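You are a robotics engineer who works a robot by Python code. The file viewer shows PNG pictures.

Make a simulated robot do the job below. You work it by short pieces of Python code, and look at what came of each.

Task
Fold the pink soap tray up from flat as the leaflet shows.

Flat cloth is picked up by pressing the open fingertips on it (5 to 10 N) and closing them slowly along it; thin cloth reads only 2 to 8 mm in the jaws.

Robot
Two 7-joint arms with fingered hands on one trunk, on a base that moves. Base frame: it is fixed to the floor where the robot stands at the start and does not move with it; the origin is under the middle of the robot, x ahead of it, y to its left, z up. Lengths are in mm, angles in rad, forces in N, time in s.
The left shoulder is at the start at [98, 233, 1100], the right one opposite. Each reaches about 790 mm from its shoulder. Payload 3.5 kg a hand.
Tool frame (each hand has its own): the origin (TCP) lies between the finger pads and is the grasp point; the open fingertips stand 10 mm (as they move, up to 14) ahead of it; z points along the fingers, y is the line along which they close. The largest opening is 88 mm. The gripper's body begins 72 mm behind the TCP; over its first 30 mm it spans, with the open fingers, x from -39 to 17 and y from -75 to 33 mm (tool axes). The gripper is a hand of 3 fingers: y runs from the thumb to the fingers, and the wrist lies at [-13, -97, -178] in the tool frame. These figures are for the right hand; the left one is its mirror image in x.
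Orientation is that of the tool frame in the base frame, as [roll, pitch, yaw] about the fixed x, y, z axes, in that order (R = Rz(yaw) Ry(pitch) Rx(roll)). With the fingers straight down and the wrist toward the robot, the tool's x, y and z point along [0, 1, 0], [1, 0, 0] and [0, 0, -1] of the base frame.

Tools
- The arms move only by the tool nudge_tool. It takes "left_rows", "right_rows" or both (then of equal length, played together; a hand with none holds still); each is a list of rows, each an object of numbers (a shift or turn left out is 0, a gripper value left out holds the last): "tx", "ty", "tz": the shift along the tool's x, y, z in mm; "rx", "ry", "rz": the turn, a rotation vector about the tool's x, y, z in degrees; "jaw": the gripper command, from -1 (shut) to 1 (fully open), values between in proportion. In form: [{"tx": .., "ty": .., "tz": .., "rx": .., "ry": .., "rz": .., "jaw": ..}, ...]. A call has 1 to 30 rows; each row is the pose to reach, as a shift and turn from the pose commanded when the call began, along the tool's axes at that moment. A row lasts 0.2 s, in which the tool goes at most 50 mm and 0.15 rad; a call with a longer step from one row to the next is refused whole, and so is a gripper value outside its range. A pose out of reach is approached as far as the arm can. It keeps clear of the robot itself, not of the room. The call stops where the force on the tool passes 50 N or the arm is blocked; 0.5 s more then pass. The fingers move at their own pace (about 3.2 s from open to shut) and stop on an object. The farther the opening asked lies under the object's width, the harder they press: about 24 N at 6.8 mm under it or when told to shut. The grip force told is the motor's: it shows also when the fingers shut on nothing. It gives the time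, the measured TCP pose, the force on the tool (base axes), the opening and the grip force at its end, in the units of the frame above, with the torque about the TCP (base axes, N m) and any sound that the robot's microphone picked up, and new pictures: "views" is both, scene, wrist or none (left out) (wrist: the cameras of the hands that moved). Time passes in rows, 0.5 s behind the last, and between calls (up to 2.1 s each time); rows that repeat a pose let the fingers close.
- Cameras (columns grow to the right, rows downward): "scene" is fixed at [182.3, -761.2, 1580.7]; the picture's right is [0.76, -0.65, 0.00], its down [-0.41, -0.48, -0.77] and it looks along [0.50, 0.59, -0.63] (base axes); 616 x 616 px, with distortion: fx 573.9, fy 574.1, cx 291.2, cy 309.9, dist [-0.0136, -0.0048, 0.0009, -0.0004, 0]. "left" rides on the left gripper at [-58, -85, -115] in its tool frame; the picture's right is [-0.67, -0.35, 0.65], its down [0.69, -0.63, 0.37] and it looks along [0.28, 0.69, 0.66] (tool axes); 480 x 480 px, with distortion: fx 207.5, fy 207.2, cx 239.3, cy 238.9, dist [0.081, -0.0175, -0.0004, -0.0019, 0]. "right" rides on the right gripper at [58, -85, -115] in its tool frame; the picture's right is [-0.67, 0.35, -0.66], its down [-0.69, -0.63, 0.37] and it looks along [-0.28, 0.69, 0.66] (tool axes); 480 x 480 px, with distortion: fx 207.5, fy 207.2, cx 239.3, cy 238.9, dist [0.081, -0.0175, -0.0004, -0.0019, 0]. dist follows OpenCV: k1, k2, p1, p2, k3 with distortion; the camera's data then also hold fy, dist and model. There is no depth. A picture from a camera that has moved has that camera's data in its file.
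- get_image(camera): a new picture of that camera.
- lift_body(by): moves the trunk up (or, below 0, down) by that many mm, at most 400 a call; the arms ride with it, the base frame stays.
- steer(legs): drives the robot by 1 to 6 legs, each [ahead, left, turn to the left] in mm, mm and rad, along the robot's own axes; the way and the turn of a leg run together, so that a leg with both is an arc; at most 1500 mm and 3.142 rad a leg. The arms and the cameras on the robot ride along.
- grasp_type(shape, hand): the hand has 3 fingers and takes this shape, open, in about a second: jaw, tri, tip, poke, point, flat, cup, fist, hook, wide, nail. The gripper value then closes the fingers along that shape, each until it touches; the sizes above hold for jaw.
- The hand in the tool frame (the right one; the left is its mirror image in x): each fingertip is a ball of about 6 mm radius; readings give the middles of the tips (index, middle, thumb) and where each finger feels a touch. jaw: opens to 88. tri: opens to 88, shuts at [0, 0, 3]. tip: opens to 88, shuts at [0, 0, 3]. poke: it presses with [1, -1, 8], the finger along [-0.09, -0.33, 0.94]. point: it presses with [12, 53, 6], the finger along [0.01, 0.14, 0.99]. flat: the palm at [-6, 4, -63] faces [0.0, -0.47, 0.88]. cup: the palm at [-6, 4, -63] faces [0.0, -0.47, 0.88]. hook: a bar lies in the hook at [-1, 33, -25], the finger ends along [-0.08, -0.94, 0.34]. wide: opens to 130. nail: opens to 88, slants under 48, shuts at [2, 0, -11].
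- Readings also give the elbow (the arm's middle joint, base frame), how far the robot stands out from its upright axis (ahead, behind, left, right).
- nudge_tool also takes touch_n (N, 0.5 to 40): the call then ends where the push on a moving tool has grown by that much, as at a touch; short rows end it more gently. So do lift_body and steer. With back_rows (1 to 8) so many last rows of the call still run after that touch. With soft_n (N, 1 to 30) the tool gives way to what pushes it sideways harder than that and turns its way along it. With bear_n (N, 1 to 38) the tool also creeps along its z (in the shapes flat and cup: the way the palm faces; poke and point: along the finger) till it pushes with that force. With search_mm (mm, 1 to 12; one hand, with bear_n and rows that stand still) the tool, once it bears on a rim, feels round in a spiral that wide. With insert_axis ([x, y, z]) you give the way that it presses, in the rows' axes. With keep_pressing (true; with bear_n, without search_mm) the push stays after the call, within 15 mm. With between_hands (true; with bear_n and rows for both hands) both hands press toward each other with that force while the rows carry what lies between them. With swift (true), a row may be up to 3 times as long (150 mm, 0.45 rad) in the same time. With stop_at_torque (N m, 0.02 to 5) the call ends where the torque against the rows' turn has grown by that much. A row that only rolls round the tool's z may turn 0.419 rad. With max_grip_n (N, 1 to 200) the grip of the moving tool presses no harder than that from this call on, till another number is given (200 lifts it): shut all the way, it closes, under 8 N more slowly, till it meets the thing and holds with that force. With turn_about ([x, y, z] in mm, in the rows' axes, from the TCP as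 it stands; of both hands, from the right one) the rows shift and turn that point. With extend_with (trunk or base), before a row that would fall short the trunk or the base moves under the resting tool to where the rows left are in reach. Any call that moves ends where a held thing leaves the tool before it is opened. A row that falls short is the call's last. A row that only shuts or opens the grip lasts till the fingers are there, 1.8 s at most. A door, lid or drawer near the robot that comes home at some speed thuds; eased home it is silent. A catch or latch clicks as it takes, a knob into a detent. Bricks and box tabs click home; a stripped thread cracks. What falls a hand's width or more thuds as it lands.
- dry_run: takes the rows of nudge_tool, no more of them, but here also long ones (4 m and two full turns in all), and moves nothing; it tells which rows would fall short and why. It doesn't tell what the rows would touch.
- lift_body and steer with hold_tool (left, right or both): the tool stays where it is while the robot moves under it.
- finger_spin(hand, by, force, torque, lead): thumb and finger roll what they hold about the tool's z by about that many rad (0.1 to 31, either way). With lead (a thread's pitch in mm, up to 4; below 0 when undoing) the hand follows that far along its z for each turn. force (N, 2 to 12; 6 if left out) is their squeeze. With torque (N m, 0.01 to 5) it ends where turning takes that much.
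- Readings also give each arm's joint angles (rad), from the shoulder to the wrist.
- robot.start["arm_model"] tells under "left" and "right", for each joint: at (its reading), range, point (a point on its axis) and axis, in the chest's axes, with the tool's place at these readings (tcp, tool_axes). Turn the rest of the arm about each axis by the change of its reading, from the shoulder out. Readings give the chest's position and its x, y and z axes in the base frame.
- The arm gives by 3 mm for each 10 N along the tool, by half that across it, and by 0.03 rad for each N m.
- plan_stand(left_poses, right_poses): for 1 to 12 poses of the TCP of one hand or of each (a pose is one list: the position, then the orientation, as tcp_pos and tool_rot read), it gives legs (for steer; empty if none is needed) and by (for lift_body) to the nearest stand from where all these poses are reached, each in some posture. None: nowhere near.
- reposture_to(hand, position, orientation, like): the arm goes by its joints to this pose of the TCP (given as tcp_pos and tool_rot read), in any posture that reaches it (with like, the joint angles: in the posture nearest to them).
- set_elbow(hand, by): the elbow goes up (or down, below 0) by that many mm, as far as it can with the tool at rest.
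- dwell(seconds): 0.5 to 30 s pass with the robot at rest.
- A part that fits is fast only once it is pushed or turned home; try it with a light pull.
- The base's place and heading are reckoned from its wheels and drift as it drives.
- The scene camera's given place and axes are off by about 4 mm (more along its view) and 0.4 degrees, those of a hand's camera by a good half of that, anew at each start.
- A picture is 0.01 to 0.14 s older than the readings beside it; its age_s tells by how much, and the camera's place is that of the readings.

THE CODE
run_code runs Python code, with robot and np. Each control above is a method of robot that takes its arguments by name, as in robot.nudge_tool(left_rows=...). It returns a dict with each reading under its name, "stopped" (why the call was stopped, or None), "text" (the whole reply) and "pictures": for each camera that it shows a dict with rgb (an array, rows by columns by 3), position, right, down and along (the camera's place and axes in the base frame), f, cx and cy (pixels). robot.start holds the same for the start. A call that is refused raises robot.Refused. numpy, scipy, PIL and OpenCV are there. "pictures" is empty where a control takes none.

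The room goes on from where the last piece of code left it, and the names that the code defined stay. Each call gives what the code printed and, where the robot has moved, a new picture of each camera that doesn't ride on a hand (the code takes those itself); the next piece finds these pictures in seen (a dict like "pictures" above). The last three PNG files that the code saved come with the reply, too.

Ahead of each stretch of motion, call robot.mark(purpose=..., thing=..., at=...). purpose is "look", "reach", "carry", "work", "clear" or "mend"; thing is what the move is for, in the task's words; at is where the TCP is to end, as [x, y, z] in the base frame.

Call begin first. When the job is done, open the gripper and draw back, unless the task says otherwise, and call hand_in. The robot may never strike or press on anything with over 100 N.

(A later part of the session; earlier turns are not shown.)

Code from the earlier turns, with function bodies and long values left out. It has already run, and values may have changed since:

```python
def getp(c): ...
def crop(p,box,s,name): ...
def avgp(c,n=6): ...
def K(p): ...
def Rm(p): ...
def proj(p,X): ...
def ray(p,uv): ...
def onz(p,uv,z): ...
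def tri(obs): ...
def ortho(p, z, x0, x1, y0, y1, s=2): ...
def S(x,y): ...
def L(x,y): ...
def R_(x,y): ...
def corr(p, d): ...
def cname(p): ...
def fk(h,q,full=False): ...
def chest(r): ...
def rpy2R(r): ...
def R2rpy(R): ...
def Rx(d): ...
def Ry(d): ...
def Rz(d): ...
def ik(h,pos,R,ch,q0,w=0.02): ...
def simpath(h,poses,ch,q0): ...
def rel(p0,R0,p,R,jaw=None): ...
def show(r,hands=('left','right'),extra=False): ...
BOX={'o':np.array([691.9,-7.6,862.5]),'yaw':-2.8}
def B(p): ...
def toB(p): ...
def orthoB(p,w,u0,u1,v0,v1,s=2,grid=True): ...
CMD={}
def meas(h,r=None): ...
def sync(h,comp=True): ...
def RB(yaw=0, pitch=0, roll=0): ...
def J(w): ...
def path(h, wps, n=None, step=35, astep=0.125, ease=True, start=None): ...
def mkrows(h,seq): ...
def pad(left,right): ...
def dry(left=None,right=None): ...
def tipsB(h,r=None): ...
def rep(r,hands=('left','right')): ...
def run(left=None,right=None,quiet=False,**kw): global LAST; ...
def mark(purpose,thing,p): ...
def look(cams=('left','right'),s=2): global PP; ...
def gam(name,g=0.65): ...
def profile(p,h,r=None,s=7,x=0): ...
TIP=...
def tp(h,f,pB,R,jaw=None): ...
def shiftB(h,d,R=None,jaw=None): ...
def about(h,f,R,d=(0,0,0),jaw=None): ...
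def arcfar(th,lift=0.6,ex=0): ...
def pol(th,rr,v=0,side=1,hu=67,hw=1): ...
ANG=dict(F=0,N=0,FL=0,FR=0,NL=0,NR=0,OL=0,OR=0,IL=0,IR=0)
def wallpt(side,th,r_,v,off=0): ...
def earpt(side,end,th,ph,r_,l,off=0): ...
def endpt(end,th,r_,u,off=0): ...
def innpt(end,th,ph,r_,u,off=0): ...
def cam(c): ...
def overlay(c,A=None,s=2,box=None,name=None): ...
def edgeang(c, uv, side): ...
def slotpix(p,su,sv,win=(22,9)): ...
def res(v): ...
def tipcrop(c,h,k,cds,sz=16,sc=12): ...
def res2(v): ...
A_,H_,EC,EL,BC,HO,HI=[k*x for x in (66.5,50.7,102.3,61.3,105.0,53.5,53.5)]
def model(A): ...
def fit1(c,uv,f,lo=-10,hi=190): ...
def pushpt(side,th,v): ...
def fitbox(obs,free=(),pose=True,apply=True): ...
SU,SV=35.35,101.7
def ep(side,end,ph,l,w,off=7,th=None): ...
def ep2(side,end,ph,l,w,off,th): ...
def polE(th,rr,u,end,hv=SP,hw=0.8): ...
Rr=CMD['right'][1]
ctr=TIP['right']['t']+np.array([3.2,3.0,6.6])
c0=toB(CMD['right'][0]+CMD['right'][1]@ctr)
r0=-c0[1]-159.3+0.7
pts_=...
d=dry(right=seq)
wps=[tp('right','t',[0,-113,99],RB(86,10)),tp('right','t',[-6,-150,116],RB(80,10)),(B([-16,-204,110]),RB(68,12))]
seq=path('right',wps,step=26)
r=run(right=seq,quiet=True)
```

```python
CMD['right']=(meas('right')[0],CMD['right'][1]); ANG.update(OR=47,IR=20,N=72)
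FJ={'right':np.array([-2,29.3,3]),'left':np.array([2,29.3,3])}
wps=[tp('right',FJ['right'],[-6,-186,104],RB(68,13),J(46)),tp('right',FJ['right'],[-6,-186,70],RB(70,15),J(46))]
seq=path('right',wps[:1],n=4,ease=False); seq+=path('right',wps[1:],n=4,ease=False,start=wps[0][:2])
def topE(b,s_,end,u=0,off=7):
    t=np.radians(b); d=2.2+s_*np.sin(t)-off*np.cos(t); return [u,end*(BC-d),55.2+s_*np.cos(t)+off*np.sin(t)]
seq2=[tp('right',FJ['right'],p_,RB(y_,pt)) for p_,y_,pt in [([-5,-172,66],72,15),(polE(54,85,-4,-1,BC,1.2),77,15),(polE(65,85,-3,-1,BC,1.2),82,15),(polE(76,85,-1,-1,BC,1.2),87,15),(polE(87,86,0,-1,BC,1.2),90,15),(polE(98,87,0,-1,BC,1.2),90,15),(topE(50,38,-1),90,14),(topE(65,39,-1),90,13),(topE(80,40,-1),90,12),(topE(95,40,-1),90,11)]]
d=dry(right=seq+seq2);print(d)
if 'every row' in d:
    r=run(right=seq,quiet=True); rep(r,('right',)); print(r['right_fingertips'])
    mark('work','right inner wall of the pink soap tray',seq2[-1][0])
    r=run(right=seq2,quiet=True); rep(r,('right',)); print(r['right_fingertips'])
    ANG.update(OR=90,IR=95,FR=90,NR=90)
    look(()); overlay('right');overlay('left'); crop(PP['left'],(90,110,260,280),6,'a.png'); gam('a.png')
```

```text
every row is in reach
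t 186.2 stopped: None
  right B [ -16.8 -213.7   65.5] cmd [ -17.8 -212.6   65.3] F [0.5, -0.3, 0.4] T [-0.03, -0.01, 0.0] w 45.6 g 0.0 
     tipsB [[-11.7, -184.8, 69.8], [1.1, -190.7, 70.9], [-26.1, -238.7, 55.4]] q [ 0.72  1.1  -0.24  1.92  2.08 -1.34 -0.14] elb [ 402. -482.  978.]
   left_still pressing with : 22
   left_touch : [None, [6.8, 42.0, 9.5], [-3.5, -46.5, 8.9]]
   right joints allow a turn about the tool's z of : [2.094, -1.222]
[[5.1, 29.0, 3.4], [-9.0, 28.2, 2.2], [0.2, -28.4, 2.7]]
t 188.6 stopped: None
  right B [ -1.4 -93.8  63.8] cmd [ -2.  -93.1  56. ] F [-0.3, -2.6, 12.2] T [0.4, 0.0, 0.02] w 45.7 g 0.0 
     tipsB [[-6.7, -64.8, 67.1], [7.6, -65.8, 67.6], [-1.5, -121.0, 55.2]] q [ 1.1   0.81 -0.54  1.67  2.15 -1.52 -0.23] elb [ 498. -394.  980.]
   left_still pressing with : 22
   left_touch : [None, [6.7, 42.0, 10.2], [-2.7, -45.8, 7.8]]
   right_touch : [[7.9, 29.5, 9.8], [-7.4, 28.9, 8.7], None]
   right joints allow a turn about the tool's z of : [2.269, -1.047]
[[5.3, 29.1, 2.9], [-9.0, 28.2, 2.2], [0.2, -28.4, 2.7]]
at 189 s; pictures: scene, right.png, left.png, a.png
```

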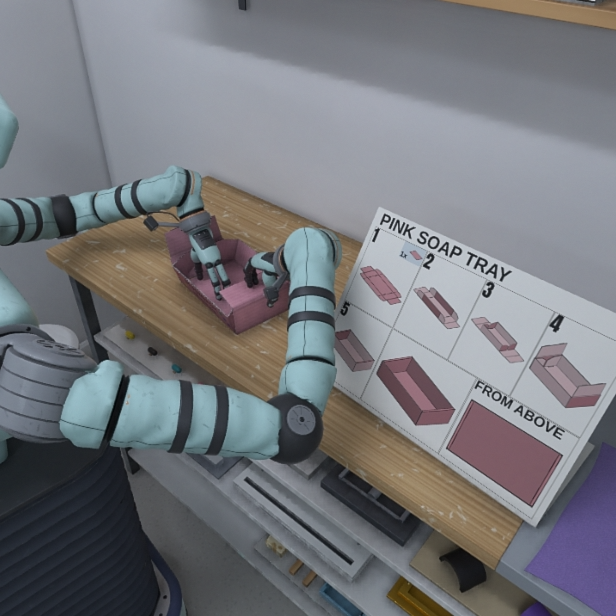

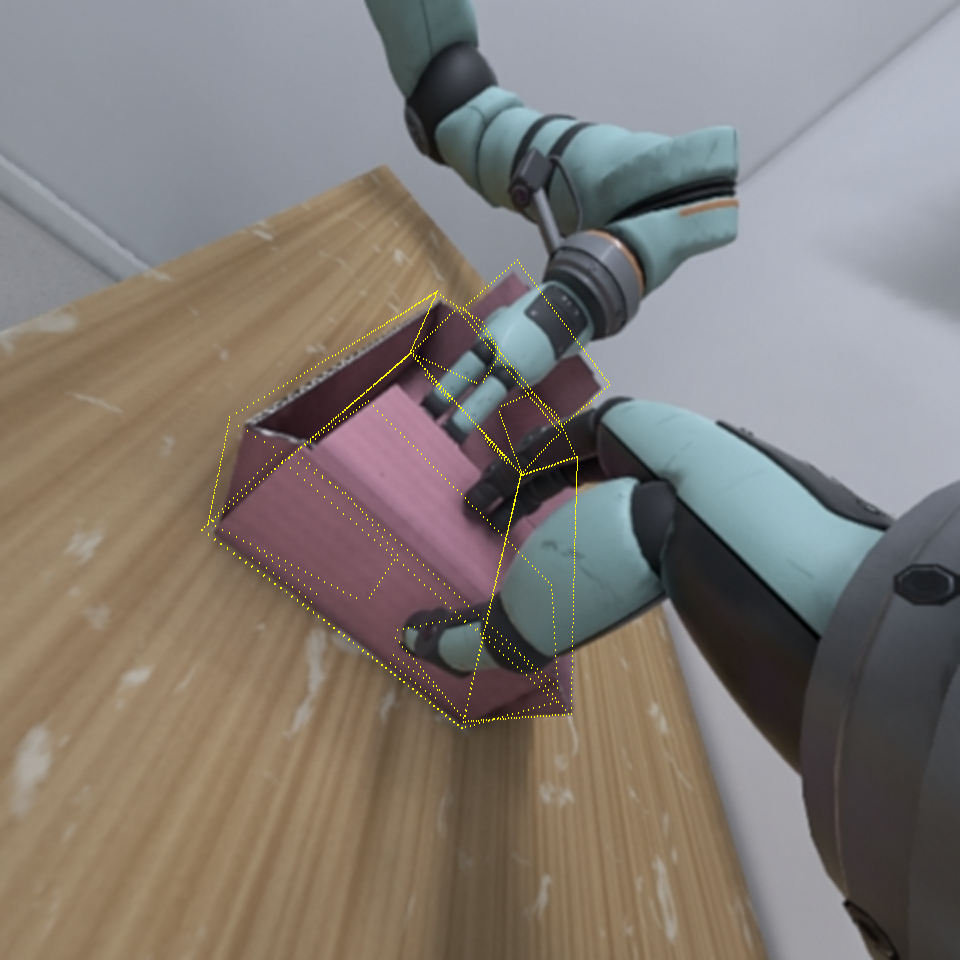

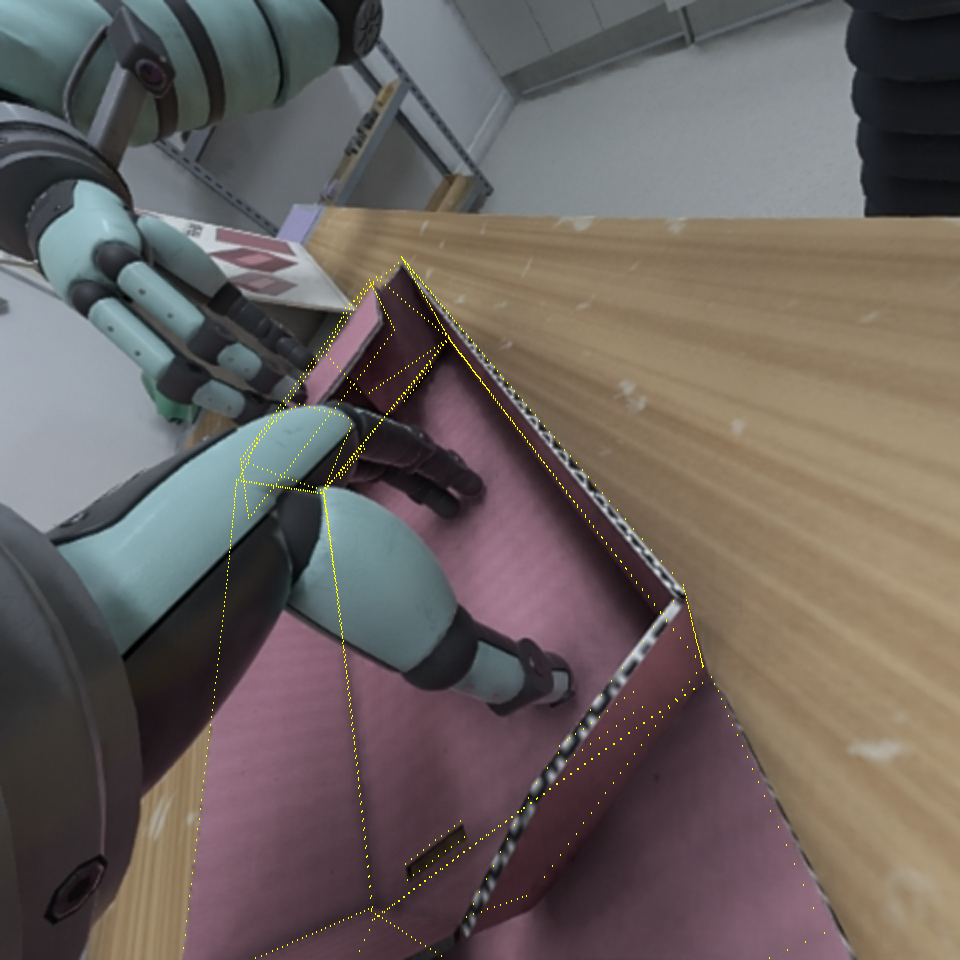

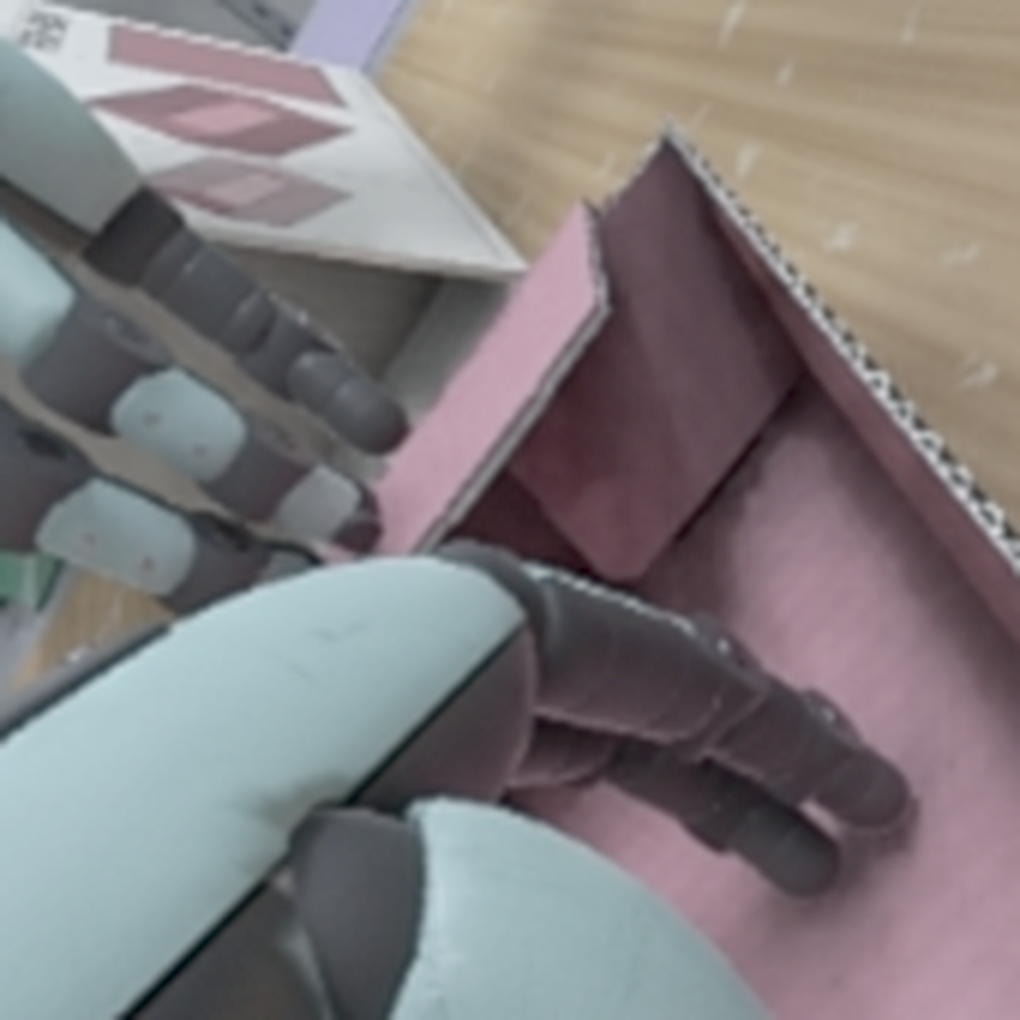

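```python
sync('left'); Rl=RB(-90)
wps=[(B([-31,42,45]),Rl),(B([-45,34,68]),Rl),(B([-98,30,66]),Rl),(B([-104,30,46]),Rl)]
seq=path('left',wps,step=24)
d=dry(left=seq);print(d)
if 'every row' in d:
    mark('mend','near long wall of the pink soap tray',B([-84,30,46]))
    r=run(left=seq)
    if not r['stopped']:
        CMD['left']=(meas('left')[0],CMD['left'][1])
        r=run(left=path('left',[(B([-84,30,46]),Rl)],n=4,ease=False),touch_n=4.5)
    ANG.update(N=89,IR=85)
    look(()); overlay('right');overlay('left'); overlay('scene',s=6,box=(150,200,320,350))
```

```text
every row is in reach
t 191.5 stopped: None
  left B [-104.6   31.7   42.1] cmd [-104.   30.   46.] F [-0.2, -0.4, 0.3] T [0.03, 0.03, 0.05] w 68.0 g 0.1 
     tipsB [[-109.4, -9.7, 39.1], [-95.7, -9.1, 39.6], [-104.4, 73.2, 40.0]] q [ 1.12  0.78 -0.67  2.02  2.   -1.64  0.15] elb [501. 388. 975.]
  right B [ -1.4 -93.4  63.9] cmd [ -2.  -93.1  56. ] F [-2.3, -1.4, 13.5] T [0.38, -0.06, 0.02] w 45.3 g 0.1 
     tipsB [[-6.7, -64.2, 65.6], [7.5, -65.4, 67.9], [-1.4, -120.6, 55.2]] q [ 1.1   0.81 -0.54  1.68  2.15 -1.52 -0.23] elb [ 499. -396.  978.]
   right_touch : [[9.8, 31.3, 10.1], [-6.9, 27.8, 10.2], None]
   left joints allow a turn about the tool's z of : [1.222, -1.92]
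t 192.9 stopped: stopped in row 4 (left hand): the force on the tool changed by as much as was asked; the commanded pose now lies on the row's line, as far along as the tool got
  left B [-92.   30.7  44.5] cmd [-92.   30.7  44.5] F [-1.2, -0.4, -0.4] T [0.01, 0.02, -0.02] w 68.0 g 0.0 
     tipsB [[-97.0, -10.7, 41.6], [-82.0, -10.2, 40.4], [-91.5, 72.1, 42.3]] q [ 1.14  0.78 -0.67  1.98  2.03 -1.65  0.12] elb [509. 381. 978.]
  right B [ -0.2 -94.   63.8] cmd [ -2.  -93.1  56. ] F [0.5, -0.2, 1.3] T [0.04, -0.02, -0.06] w 45.2 g 0.1 
     tipsB [[-5.4, -65.4, 67.7], [8.7, -63.6, 65.1], [-0.3, -121.1, 55.0]] q [ 1.1   0.82 -0.54  1.69  2.15 -1.52 -0.23] elb [ 499. -394.  979.]
   right_touch : [None, [-5.9, 30.1, 11.7], None]
   left joints allow a turn about the tool's z of : [1.222, -1.92]
   stopped in row 4 (left hand) : the force on the tool changed by as much as was asked; the commanded pose now lies on the row's line, as far along as the tool got
at 193 s; pictures: scene, right.png, left.png, scene.png
```

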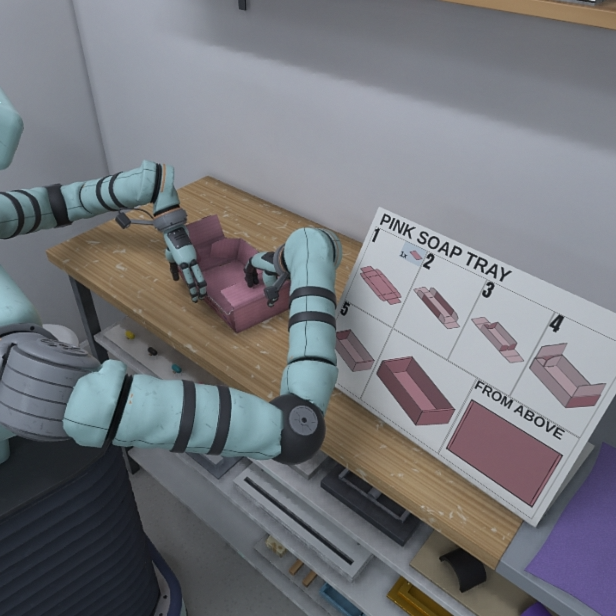

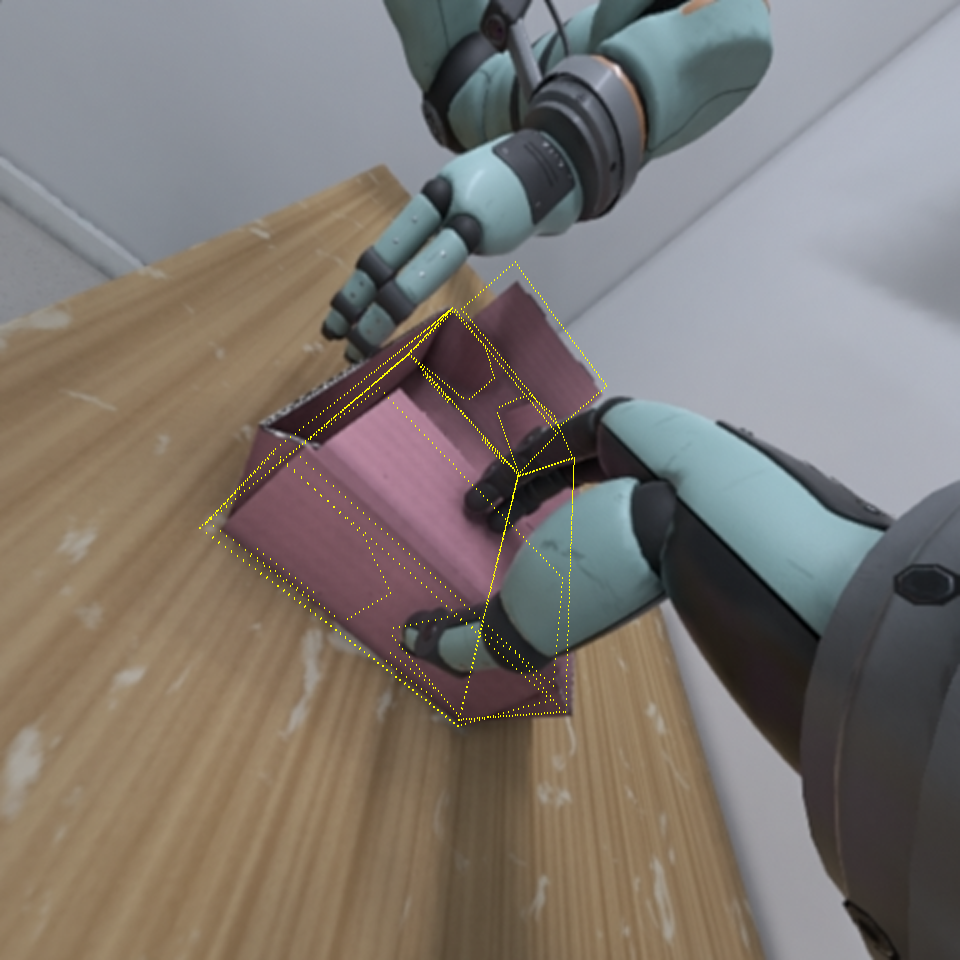

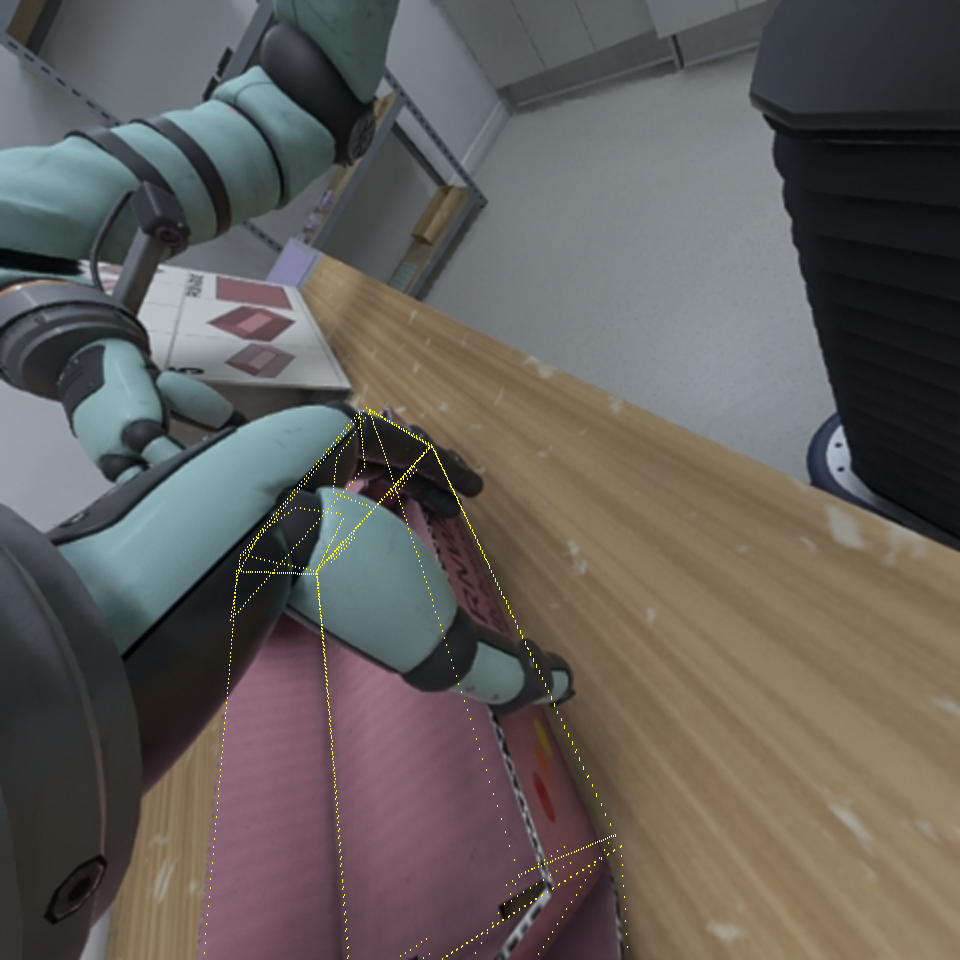

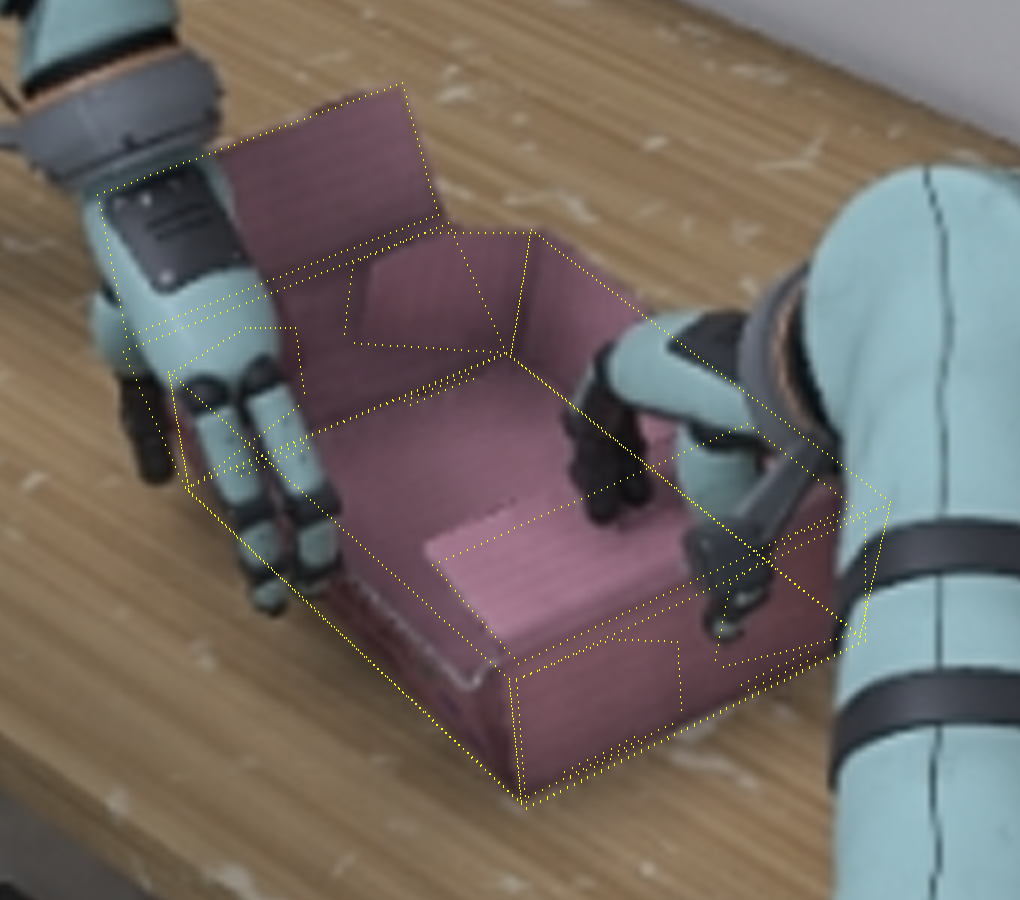

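```python
CMD['right']=(meas('right')[0],CMD['right'][1])
mark('work','near long wall of the pink soap tray',B([-83,30,45]))
r=run(right=[CMD['right']]*2,bear_n=5,keep_pressing=True,quiet=True); rep(r,('right',))
r=run(left=path('left',[(B([-83.5,30,45]),Rl)],n=4,ease=False))
look(()); overlay('right');overlay('left'); overlay('scene',s=6,box=(150,200,320,350))
```

```text
t 193.9 stopped: None
  right B [  0.1 -93.   63. ] cmd [ -0.1 -93.   62. ] F [1.4, 0.5, 3.5] T [0.1, -0.04, -0.02] w 46.0 g 0.0 
     tipsB [[-5.2, -64.5, 66.9], [9.2, -64.0, 66.7], [-0.0, -120.2, 54.2]] q [ 1.1   0.81 -0.54  1.68  2.15 -1.52 -0.23] elb [ 498. -396.  978.]
   left_mean force : [0.1, -0.58, -0.11]
   left_touch : [None, [15.1, 48.5, -7.5], None]
   right_mean force : [0.18, -0.66, 2.37]
   right_still pressing with : 5
   right_touch : [None, [-7.2, 29.3, 9.9], None]
   right joints allow a turn about the tool's z of : [2.269, -1.047]
t 195.2 stopped: None
  left B [-82.4  31.   43.8] cmd [-83.5  30.   45. ] F [-3.3, 0.3, 1.0] T [-0.06, -0.05, -0.11] w 67.8 g 0.1 
     tipsB [[-87.5, -10.5, 41.0], [-73.3, -10.6, 40.9], [-81.8, 72.4, 41.5]] q [ 1.15  0.76 -0.68  1.93  2.03 -1.65  0.09] elb [510. 375. 979.]
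  right B [  0.5 -92.1  62.7] cmd [ -0.1 -93.   62. ] F [0.6, 0.4, 4.3] T [0.14, 0.01, 0.0] w 45.9 g 0.0 
     tipsB [[-4.7, -63.6, 66.7], [9.7, -63.1, 66.5], [0.4, -119.2, 53.9]] q [ 1.09  0.81 -0.54  1.68  2.14 -1.52 -0.23] elb [ 499. -394.  976.]
   left_touch : [None, [14.3, 48.2, -7.3], None]
   right_still pressing with : 5
   right_touch : [[9.3, 31.4, 9.8], [-7.0, 27.3, 10.1], None]
   left joints allow a turn about the tool's z of : [1.222, -1.92]
at 195 s; pictures: scene, right.png, left.png, scene.png
```

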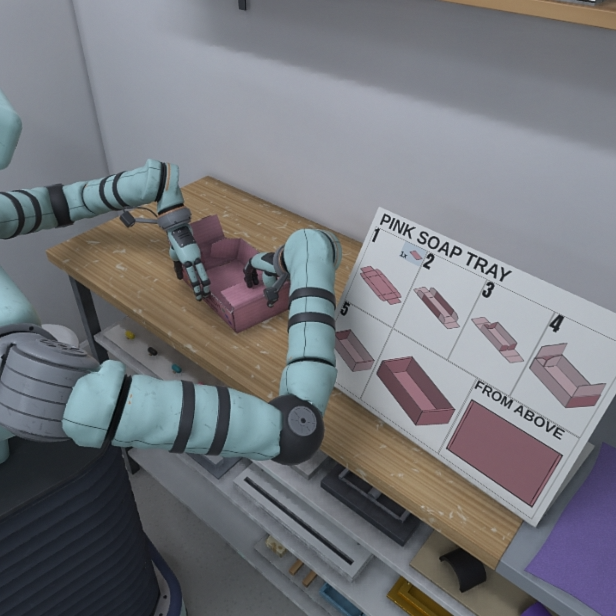

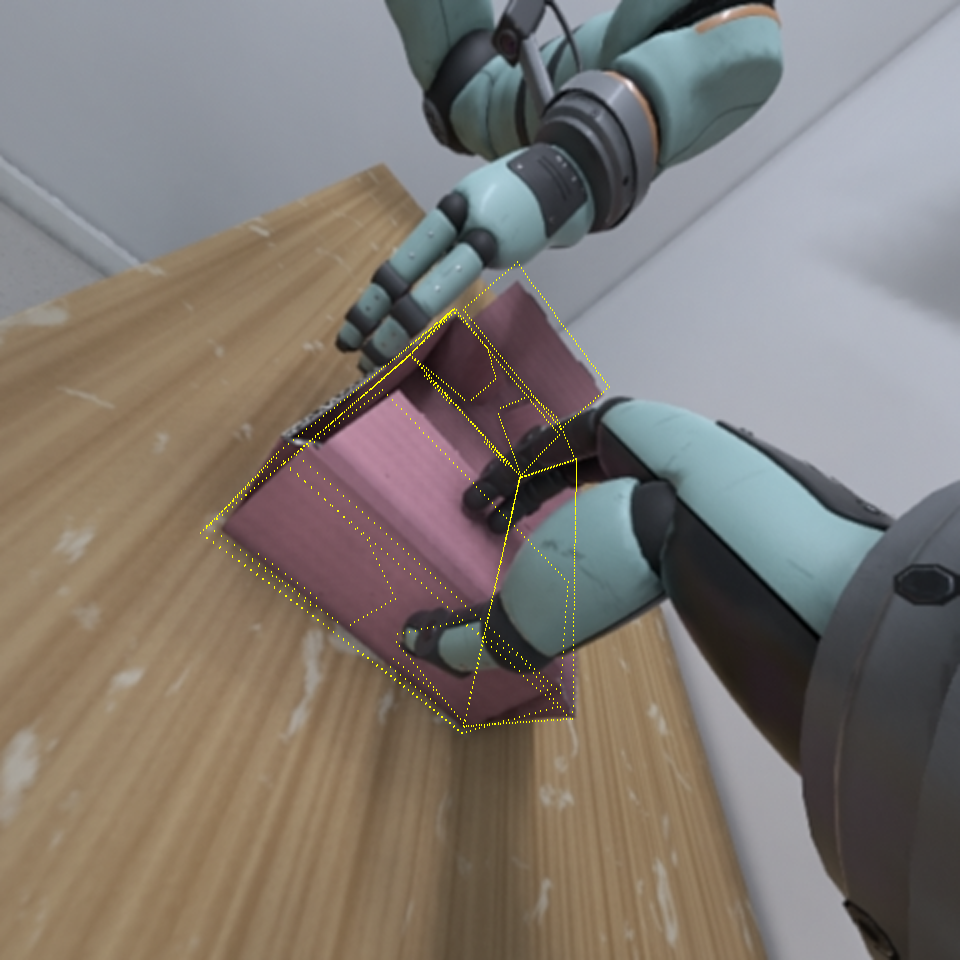

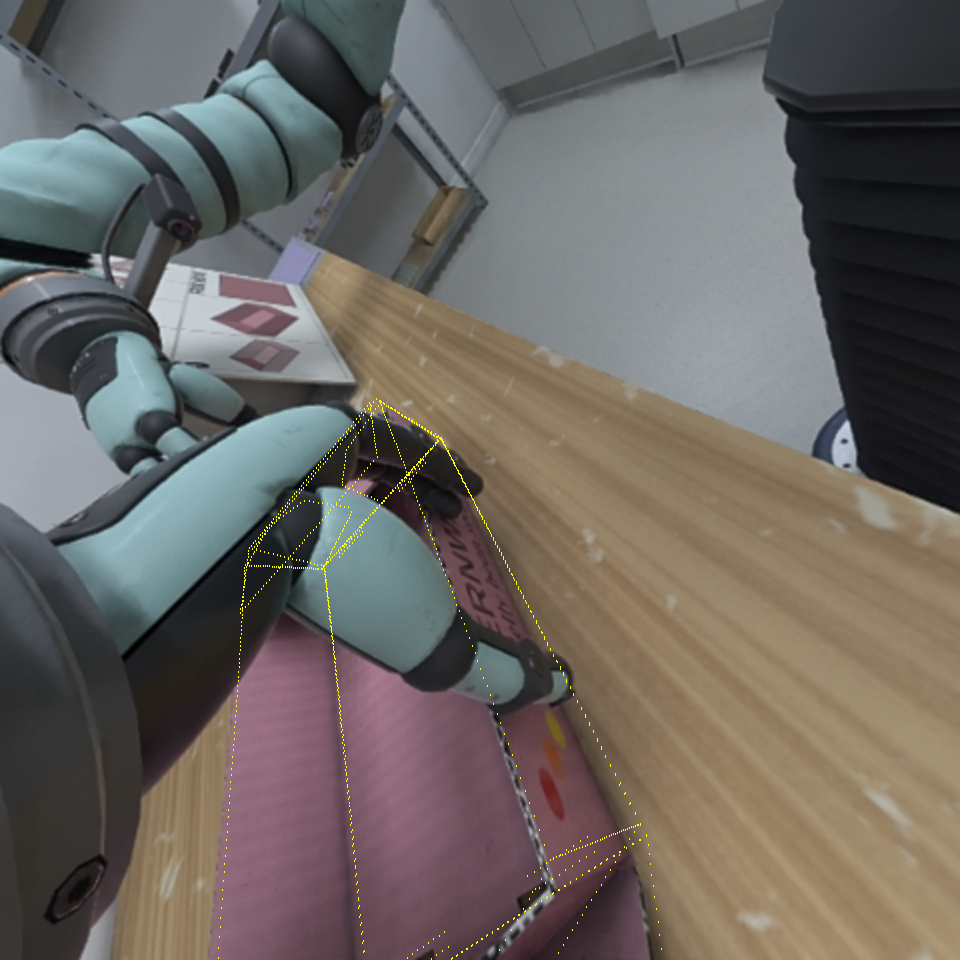

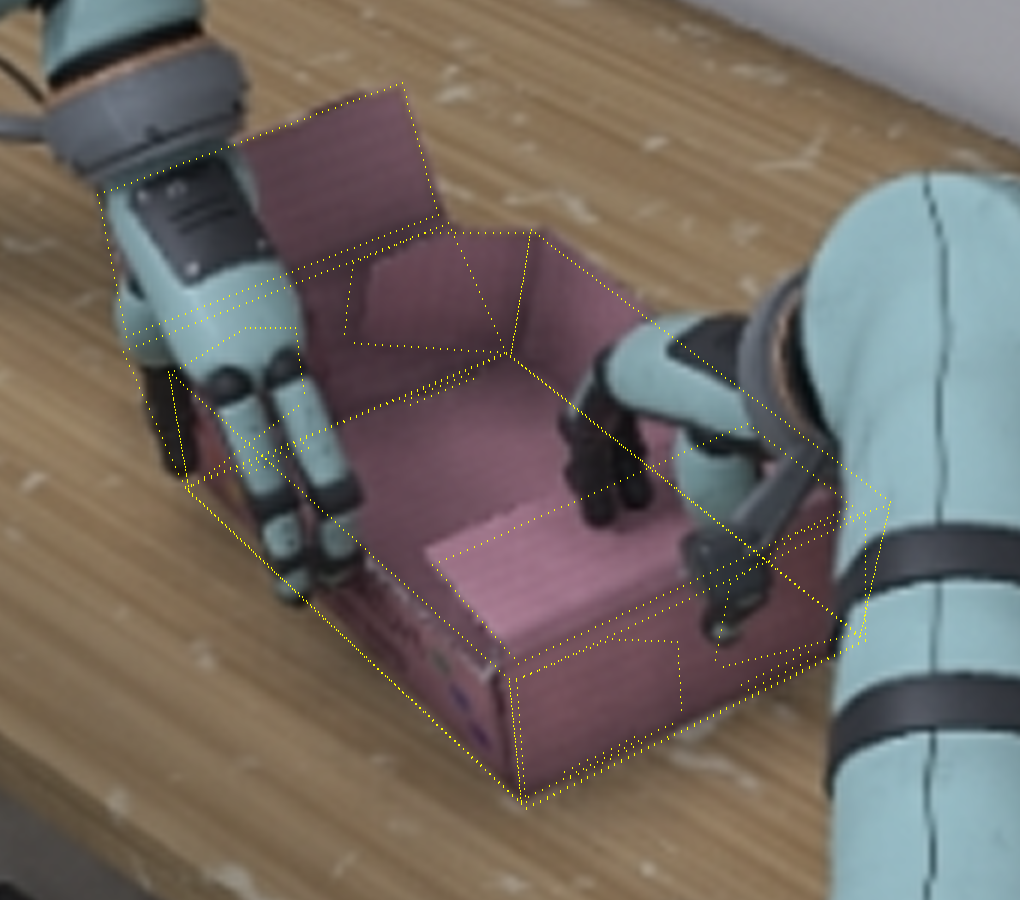

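```python
BOX['o']=B([2.5,0.8,0]); ANG['N']=84
wps=[(B([-88,30,62]),Rl),(B([-55,32,74]),Rl),(B([70,32,74]),Rl),(B([102,30,65]),Rl),(B([104,30,45]),Rl)]
seq=path('left',wps,step=30)
seq2=path('left',[(B([81,30,45]),Rl)],n=7,ease=False,start=seq[-1][:2])
d=dry(left=seq+seq2);print(d)
if 'every row' in d:
    mark('mend','far long wall of the pink soap tray',seq2[-1][0])
    r=run(left=seq+seq2)
    ANG.update(F=88,IR=95)
    look(()); overlay('right');overlay('left'); overlay('scene',s=6,box=(150,200,320,350))
```

```text
every row is in reach
t 199.1 stopped: None
  left B [83.4 30.3 44.5] cmd [81. 30. 45.] F [2.3, 0.4, 0.2] T [-0.04, 0.05, 0.08] w 68.3 g 0.1 
     tipsB [[78.5, -8.8, 41.6], [92.7, -11.3, 41.4], [83.4, 72.3, 42.9]] q [ 1.44  0.48 -0.67  1.    2.11 -1.76 -0.4 ] elb [ 561.  276. 1026.]
  right B [ -2.8 -93.1  59.8] cmd [ -2.6 -93.8  62. ] F [-1.0, -0.5, 2.0] T [0.07, -0.01, 0.03] w 45.5 g 0.0 
     tipsB [[-8.2, -64.6, 63.7], [6.2, -65.0, 62.6], [-2.9, -120.2, 51.0]] q [ 1.09  0.81 -0.54  1.68  2.14 -1.52 -0.23] elb [ 494. -396.  976.]
   left_touch : [[-9.0, 42.5, -8.3], None, None]
   right_still pressing with : 5
   right_touch : [None, [-7.4, 27.7, 9.3], None]
   left joints allow a turn about the tool's z of : [0.349, -2.618]
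at 199 s; pictures: scene, right.png, left.png, scene.png
```

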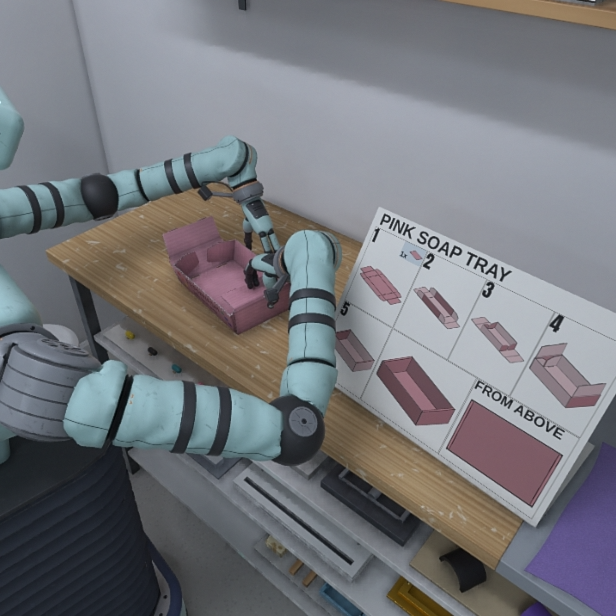

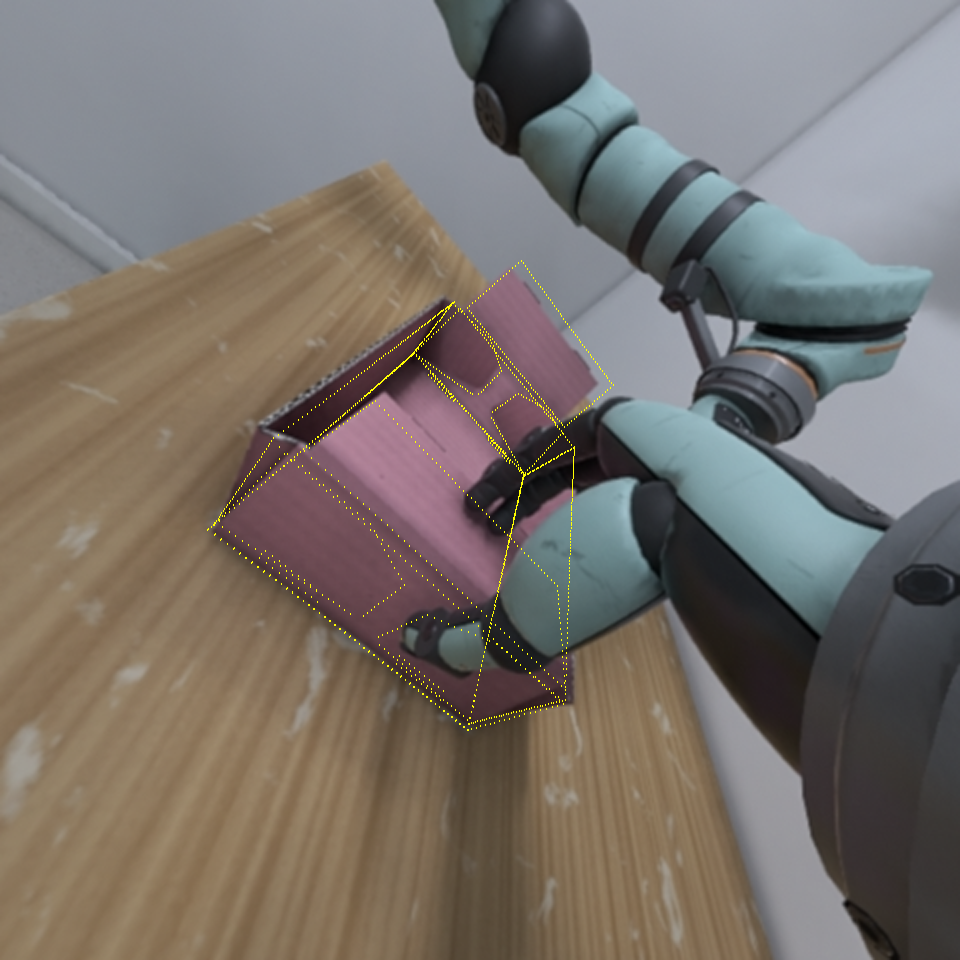

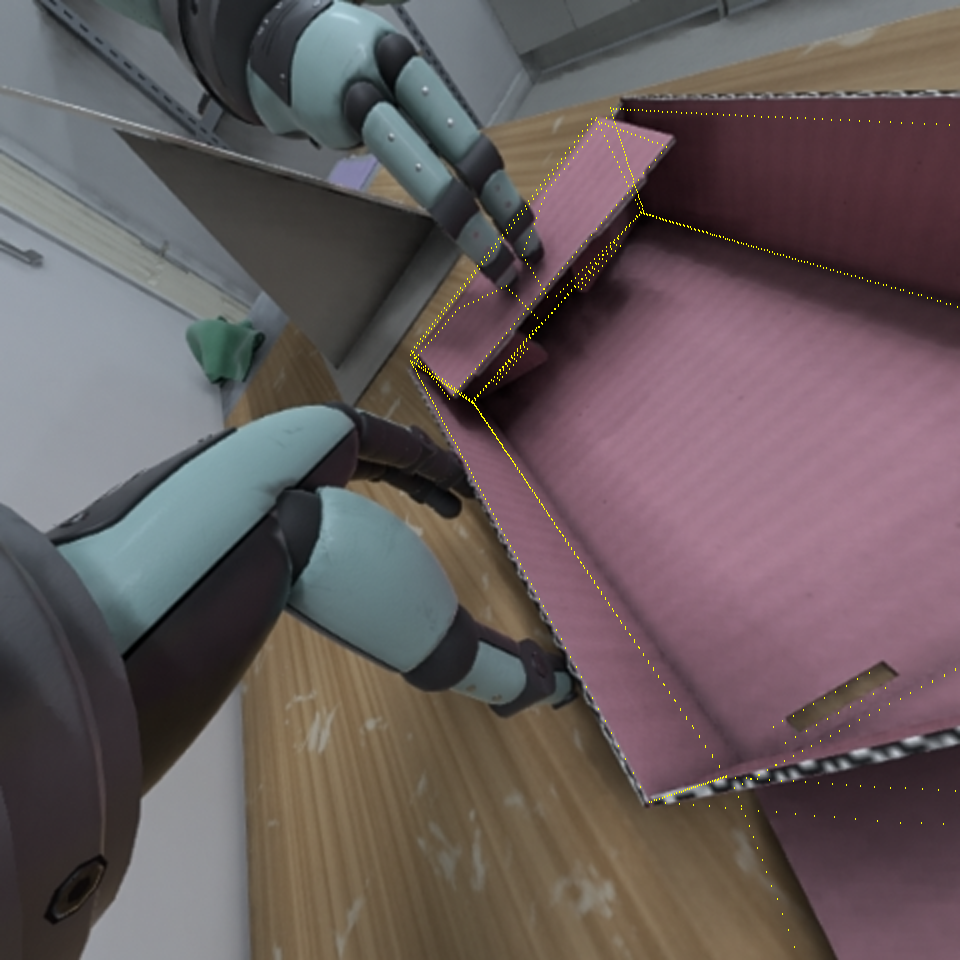

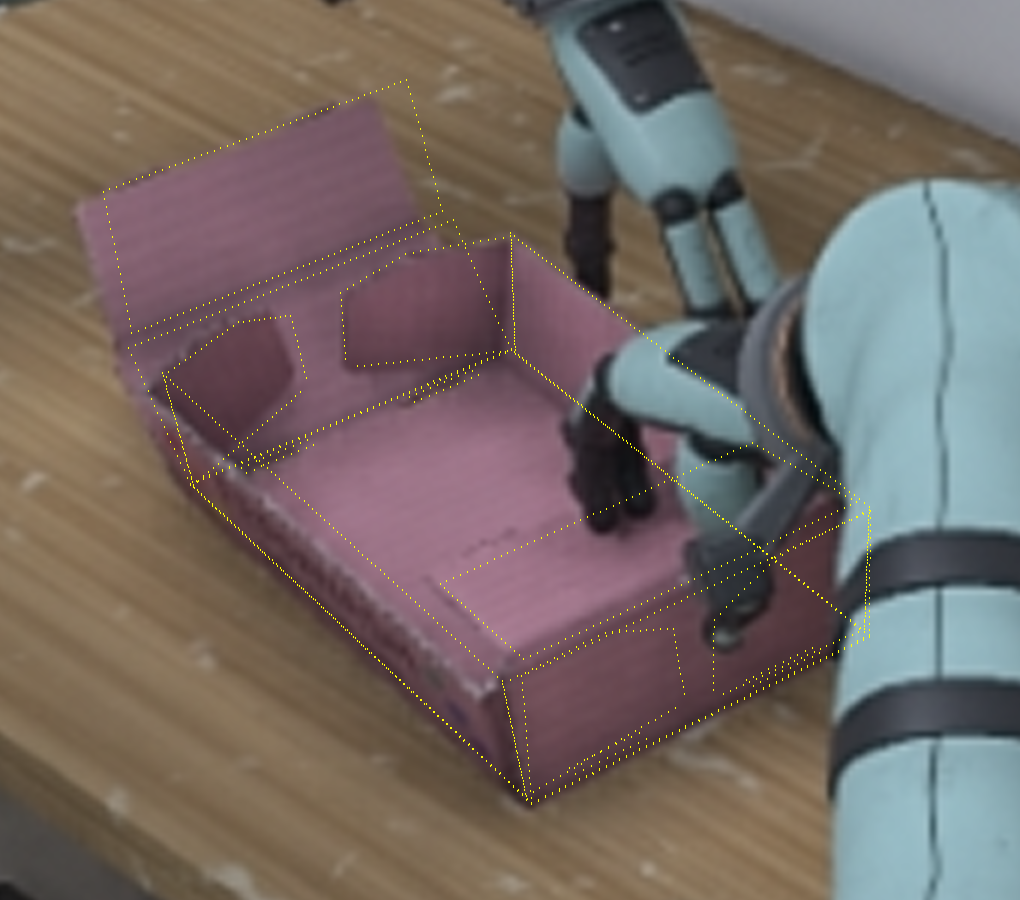

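```python
fitbox([('left',(841,696),[SU,SV,1.7]),('left',(737,761),[A_-.5,EC,1.7]),('right',(214,530),[-67.4,-BC,1]),
 ('left',(646,803),lambda A:wallpt(1,A['F'],H_,EC)),('left',(622,98),lambda A:wallpt(-1,A['N'],H_,-EC)),('right',(259,427),lambda A:wallpt(-1,A['N'],H_,-EC)),('right',(446,297),lambda A:wallpt(-1,A['N'],H_,EC)),
 ('left',(674,137),lambda A:innpt(-1,A['OR'],A['IR'],HI-3,-61)),('left',(455,395),lambda A:innpt(-1,A['OR'],A['IR'],HI-3,61)),('right',(384,393),lambda A:innpt(-1,A['OR'],A['IR'],HI-3,-61))],free=('N','F','IR','OR'))
print(fit1('left',(547,358),lambda t:earpt(1,-1,ANG['F'],t,4,EL-1)))
crop(PP['left'],(190,35,350,235),6,'a.png'); gam('a.png',0.5)
overlay('left',s=6,box=(190,35,350,235)); gam('left.png',.5)
```

```text
shift [-2.55 -0.64  0.58] {'N': np.float64(80.1), 'F': np.float64(83.2), 'IR': np.float64(85.4), 'OR': np.float64(96.1)} res [-2.6  2.4  0.8  4.3 -6.6  0.4  0.4  0.6 -2.3  0.3 -2.1  1.4 -0.  -1.1
  0.5 -0.4 -1.6  1.3 -2.1 -1. ]
(np.float64(126.0), np.float64(0.9))
at 199 s; pictures: a.png, left.png
```

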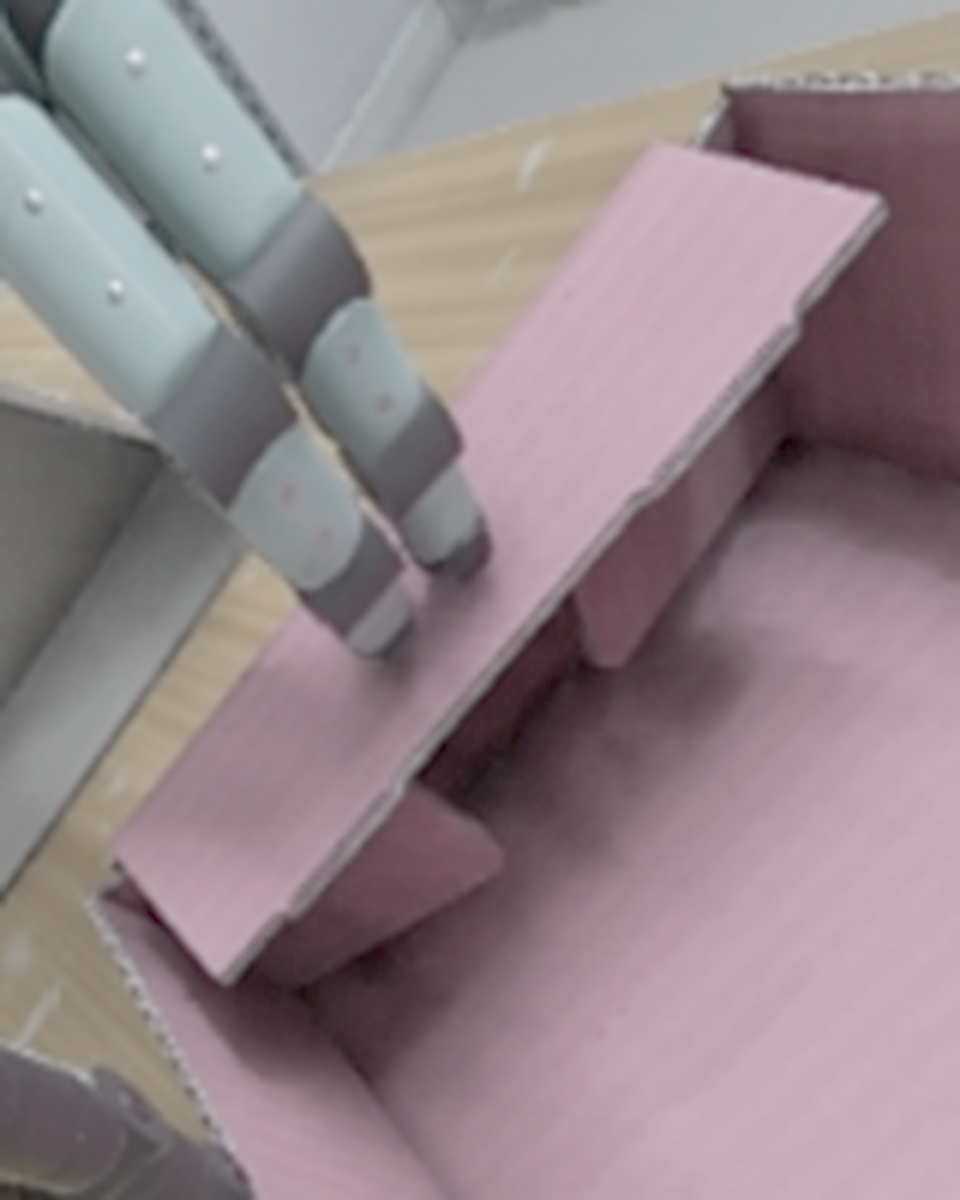

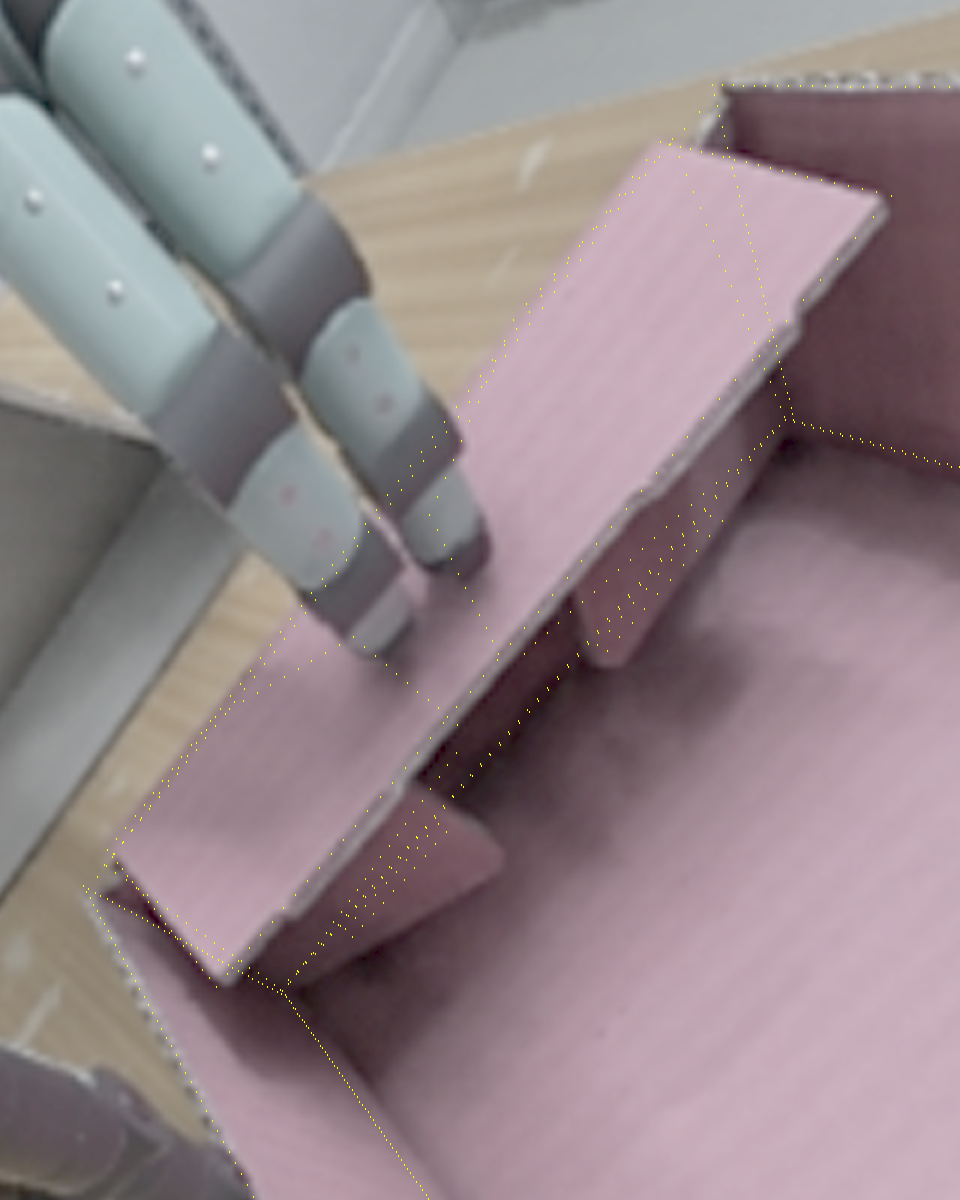

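```python
CMD['right']=(meas('right')[0],CMD['right'][1])
seq=[shiftB('right',d_) for d_ in ([0,-3,2],[0,-7,4],[0,-10,5])]
mark('mend','right inner wall of the pink soap tray',seq[-1][0])
r=run(right=seq)
ANG.update(OR=88,IR=85)
look(()); overlay('right'); overlay('left',s=6,box=(190,35,350,235)); gam('left.png',.5)
```

```text
t 200.0 stopped: None
  left B [85.8 30.1 44.5] cmd [83.8 29.9 45. ] F [-0.1, 0.6, 1.1] T [-0.03, 0.0, 0.05] w 69.4 g 0.0 
     tipsB [[78.8, -11.5, 41.1], [94.7, -11.5, 41.4], [86.3, 72.1, 42.9]] q [ 1.44  0.48 -0.67  1.    2.11 -1.76 -0.41] elb [ 561.  276. 1026.]
  right B [  -1.1 -101.5   63. ] cmd [  -1.3 -102.3   64.8] F [-0.8, 0.5, 1.0] T [0.04, 0.0, -0.02] w 46.2 g 0.1 
     tipsB [[-6.1, -72.9, 66.9], [7.3, -71.7, 64.5], [-1.5, -128.6, 54.3]] q [ 1.08  0.83 -0.53  1.69  2.16 -1.52 -0.24] elb [ 493. -401.  979.]
   left_touch : [[-12.0, 42.1, -8.0], None, None]
   right_touch : [None, [-6.4, 29.4, 10.6], None]
   right joints allow a turn about the tool's z of : [2.269, -1.047]
at 200 s; pictures: scene, right.png, left.png
```

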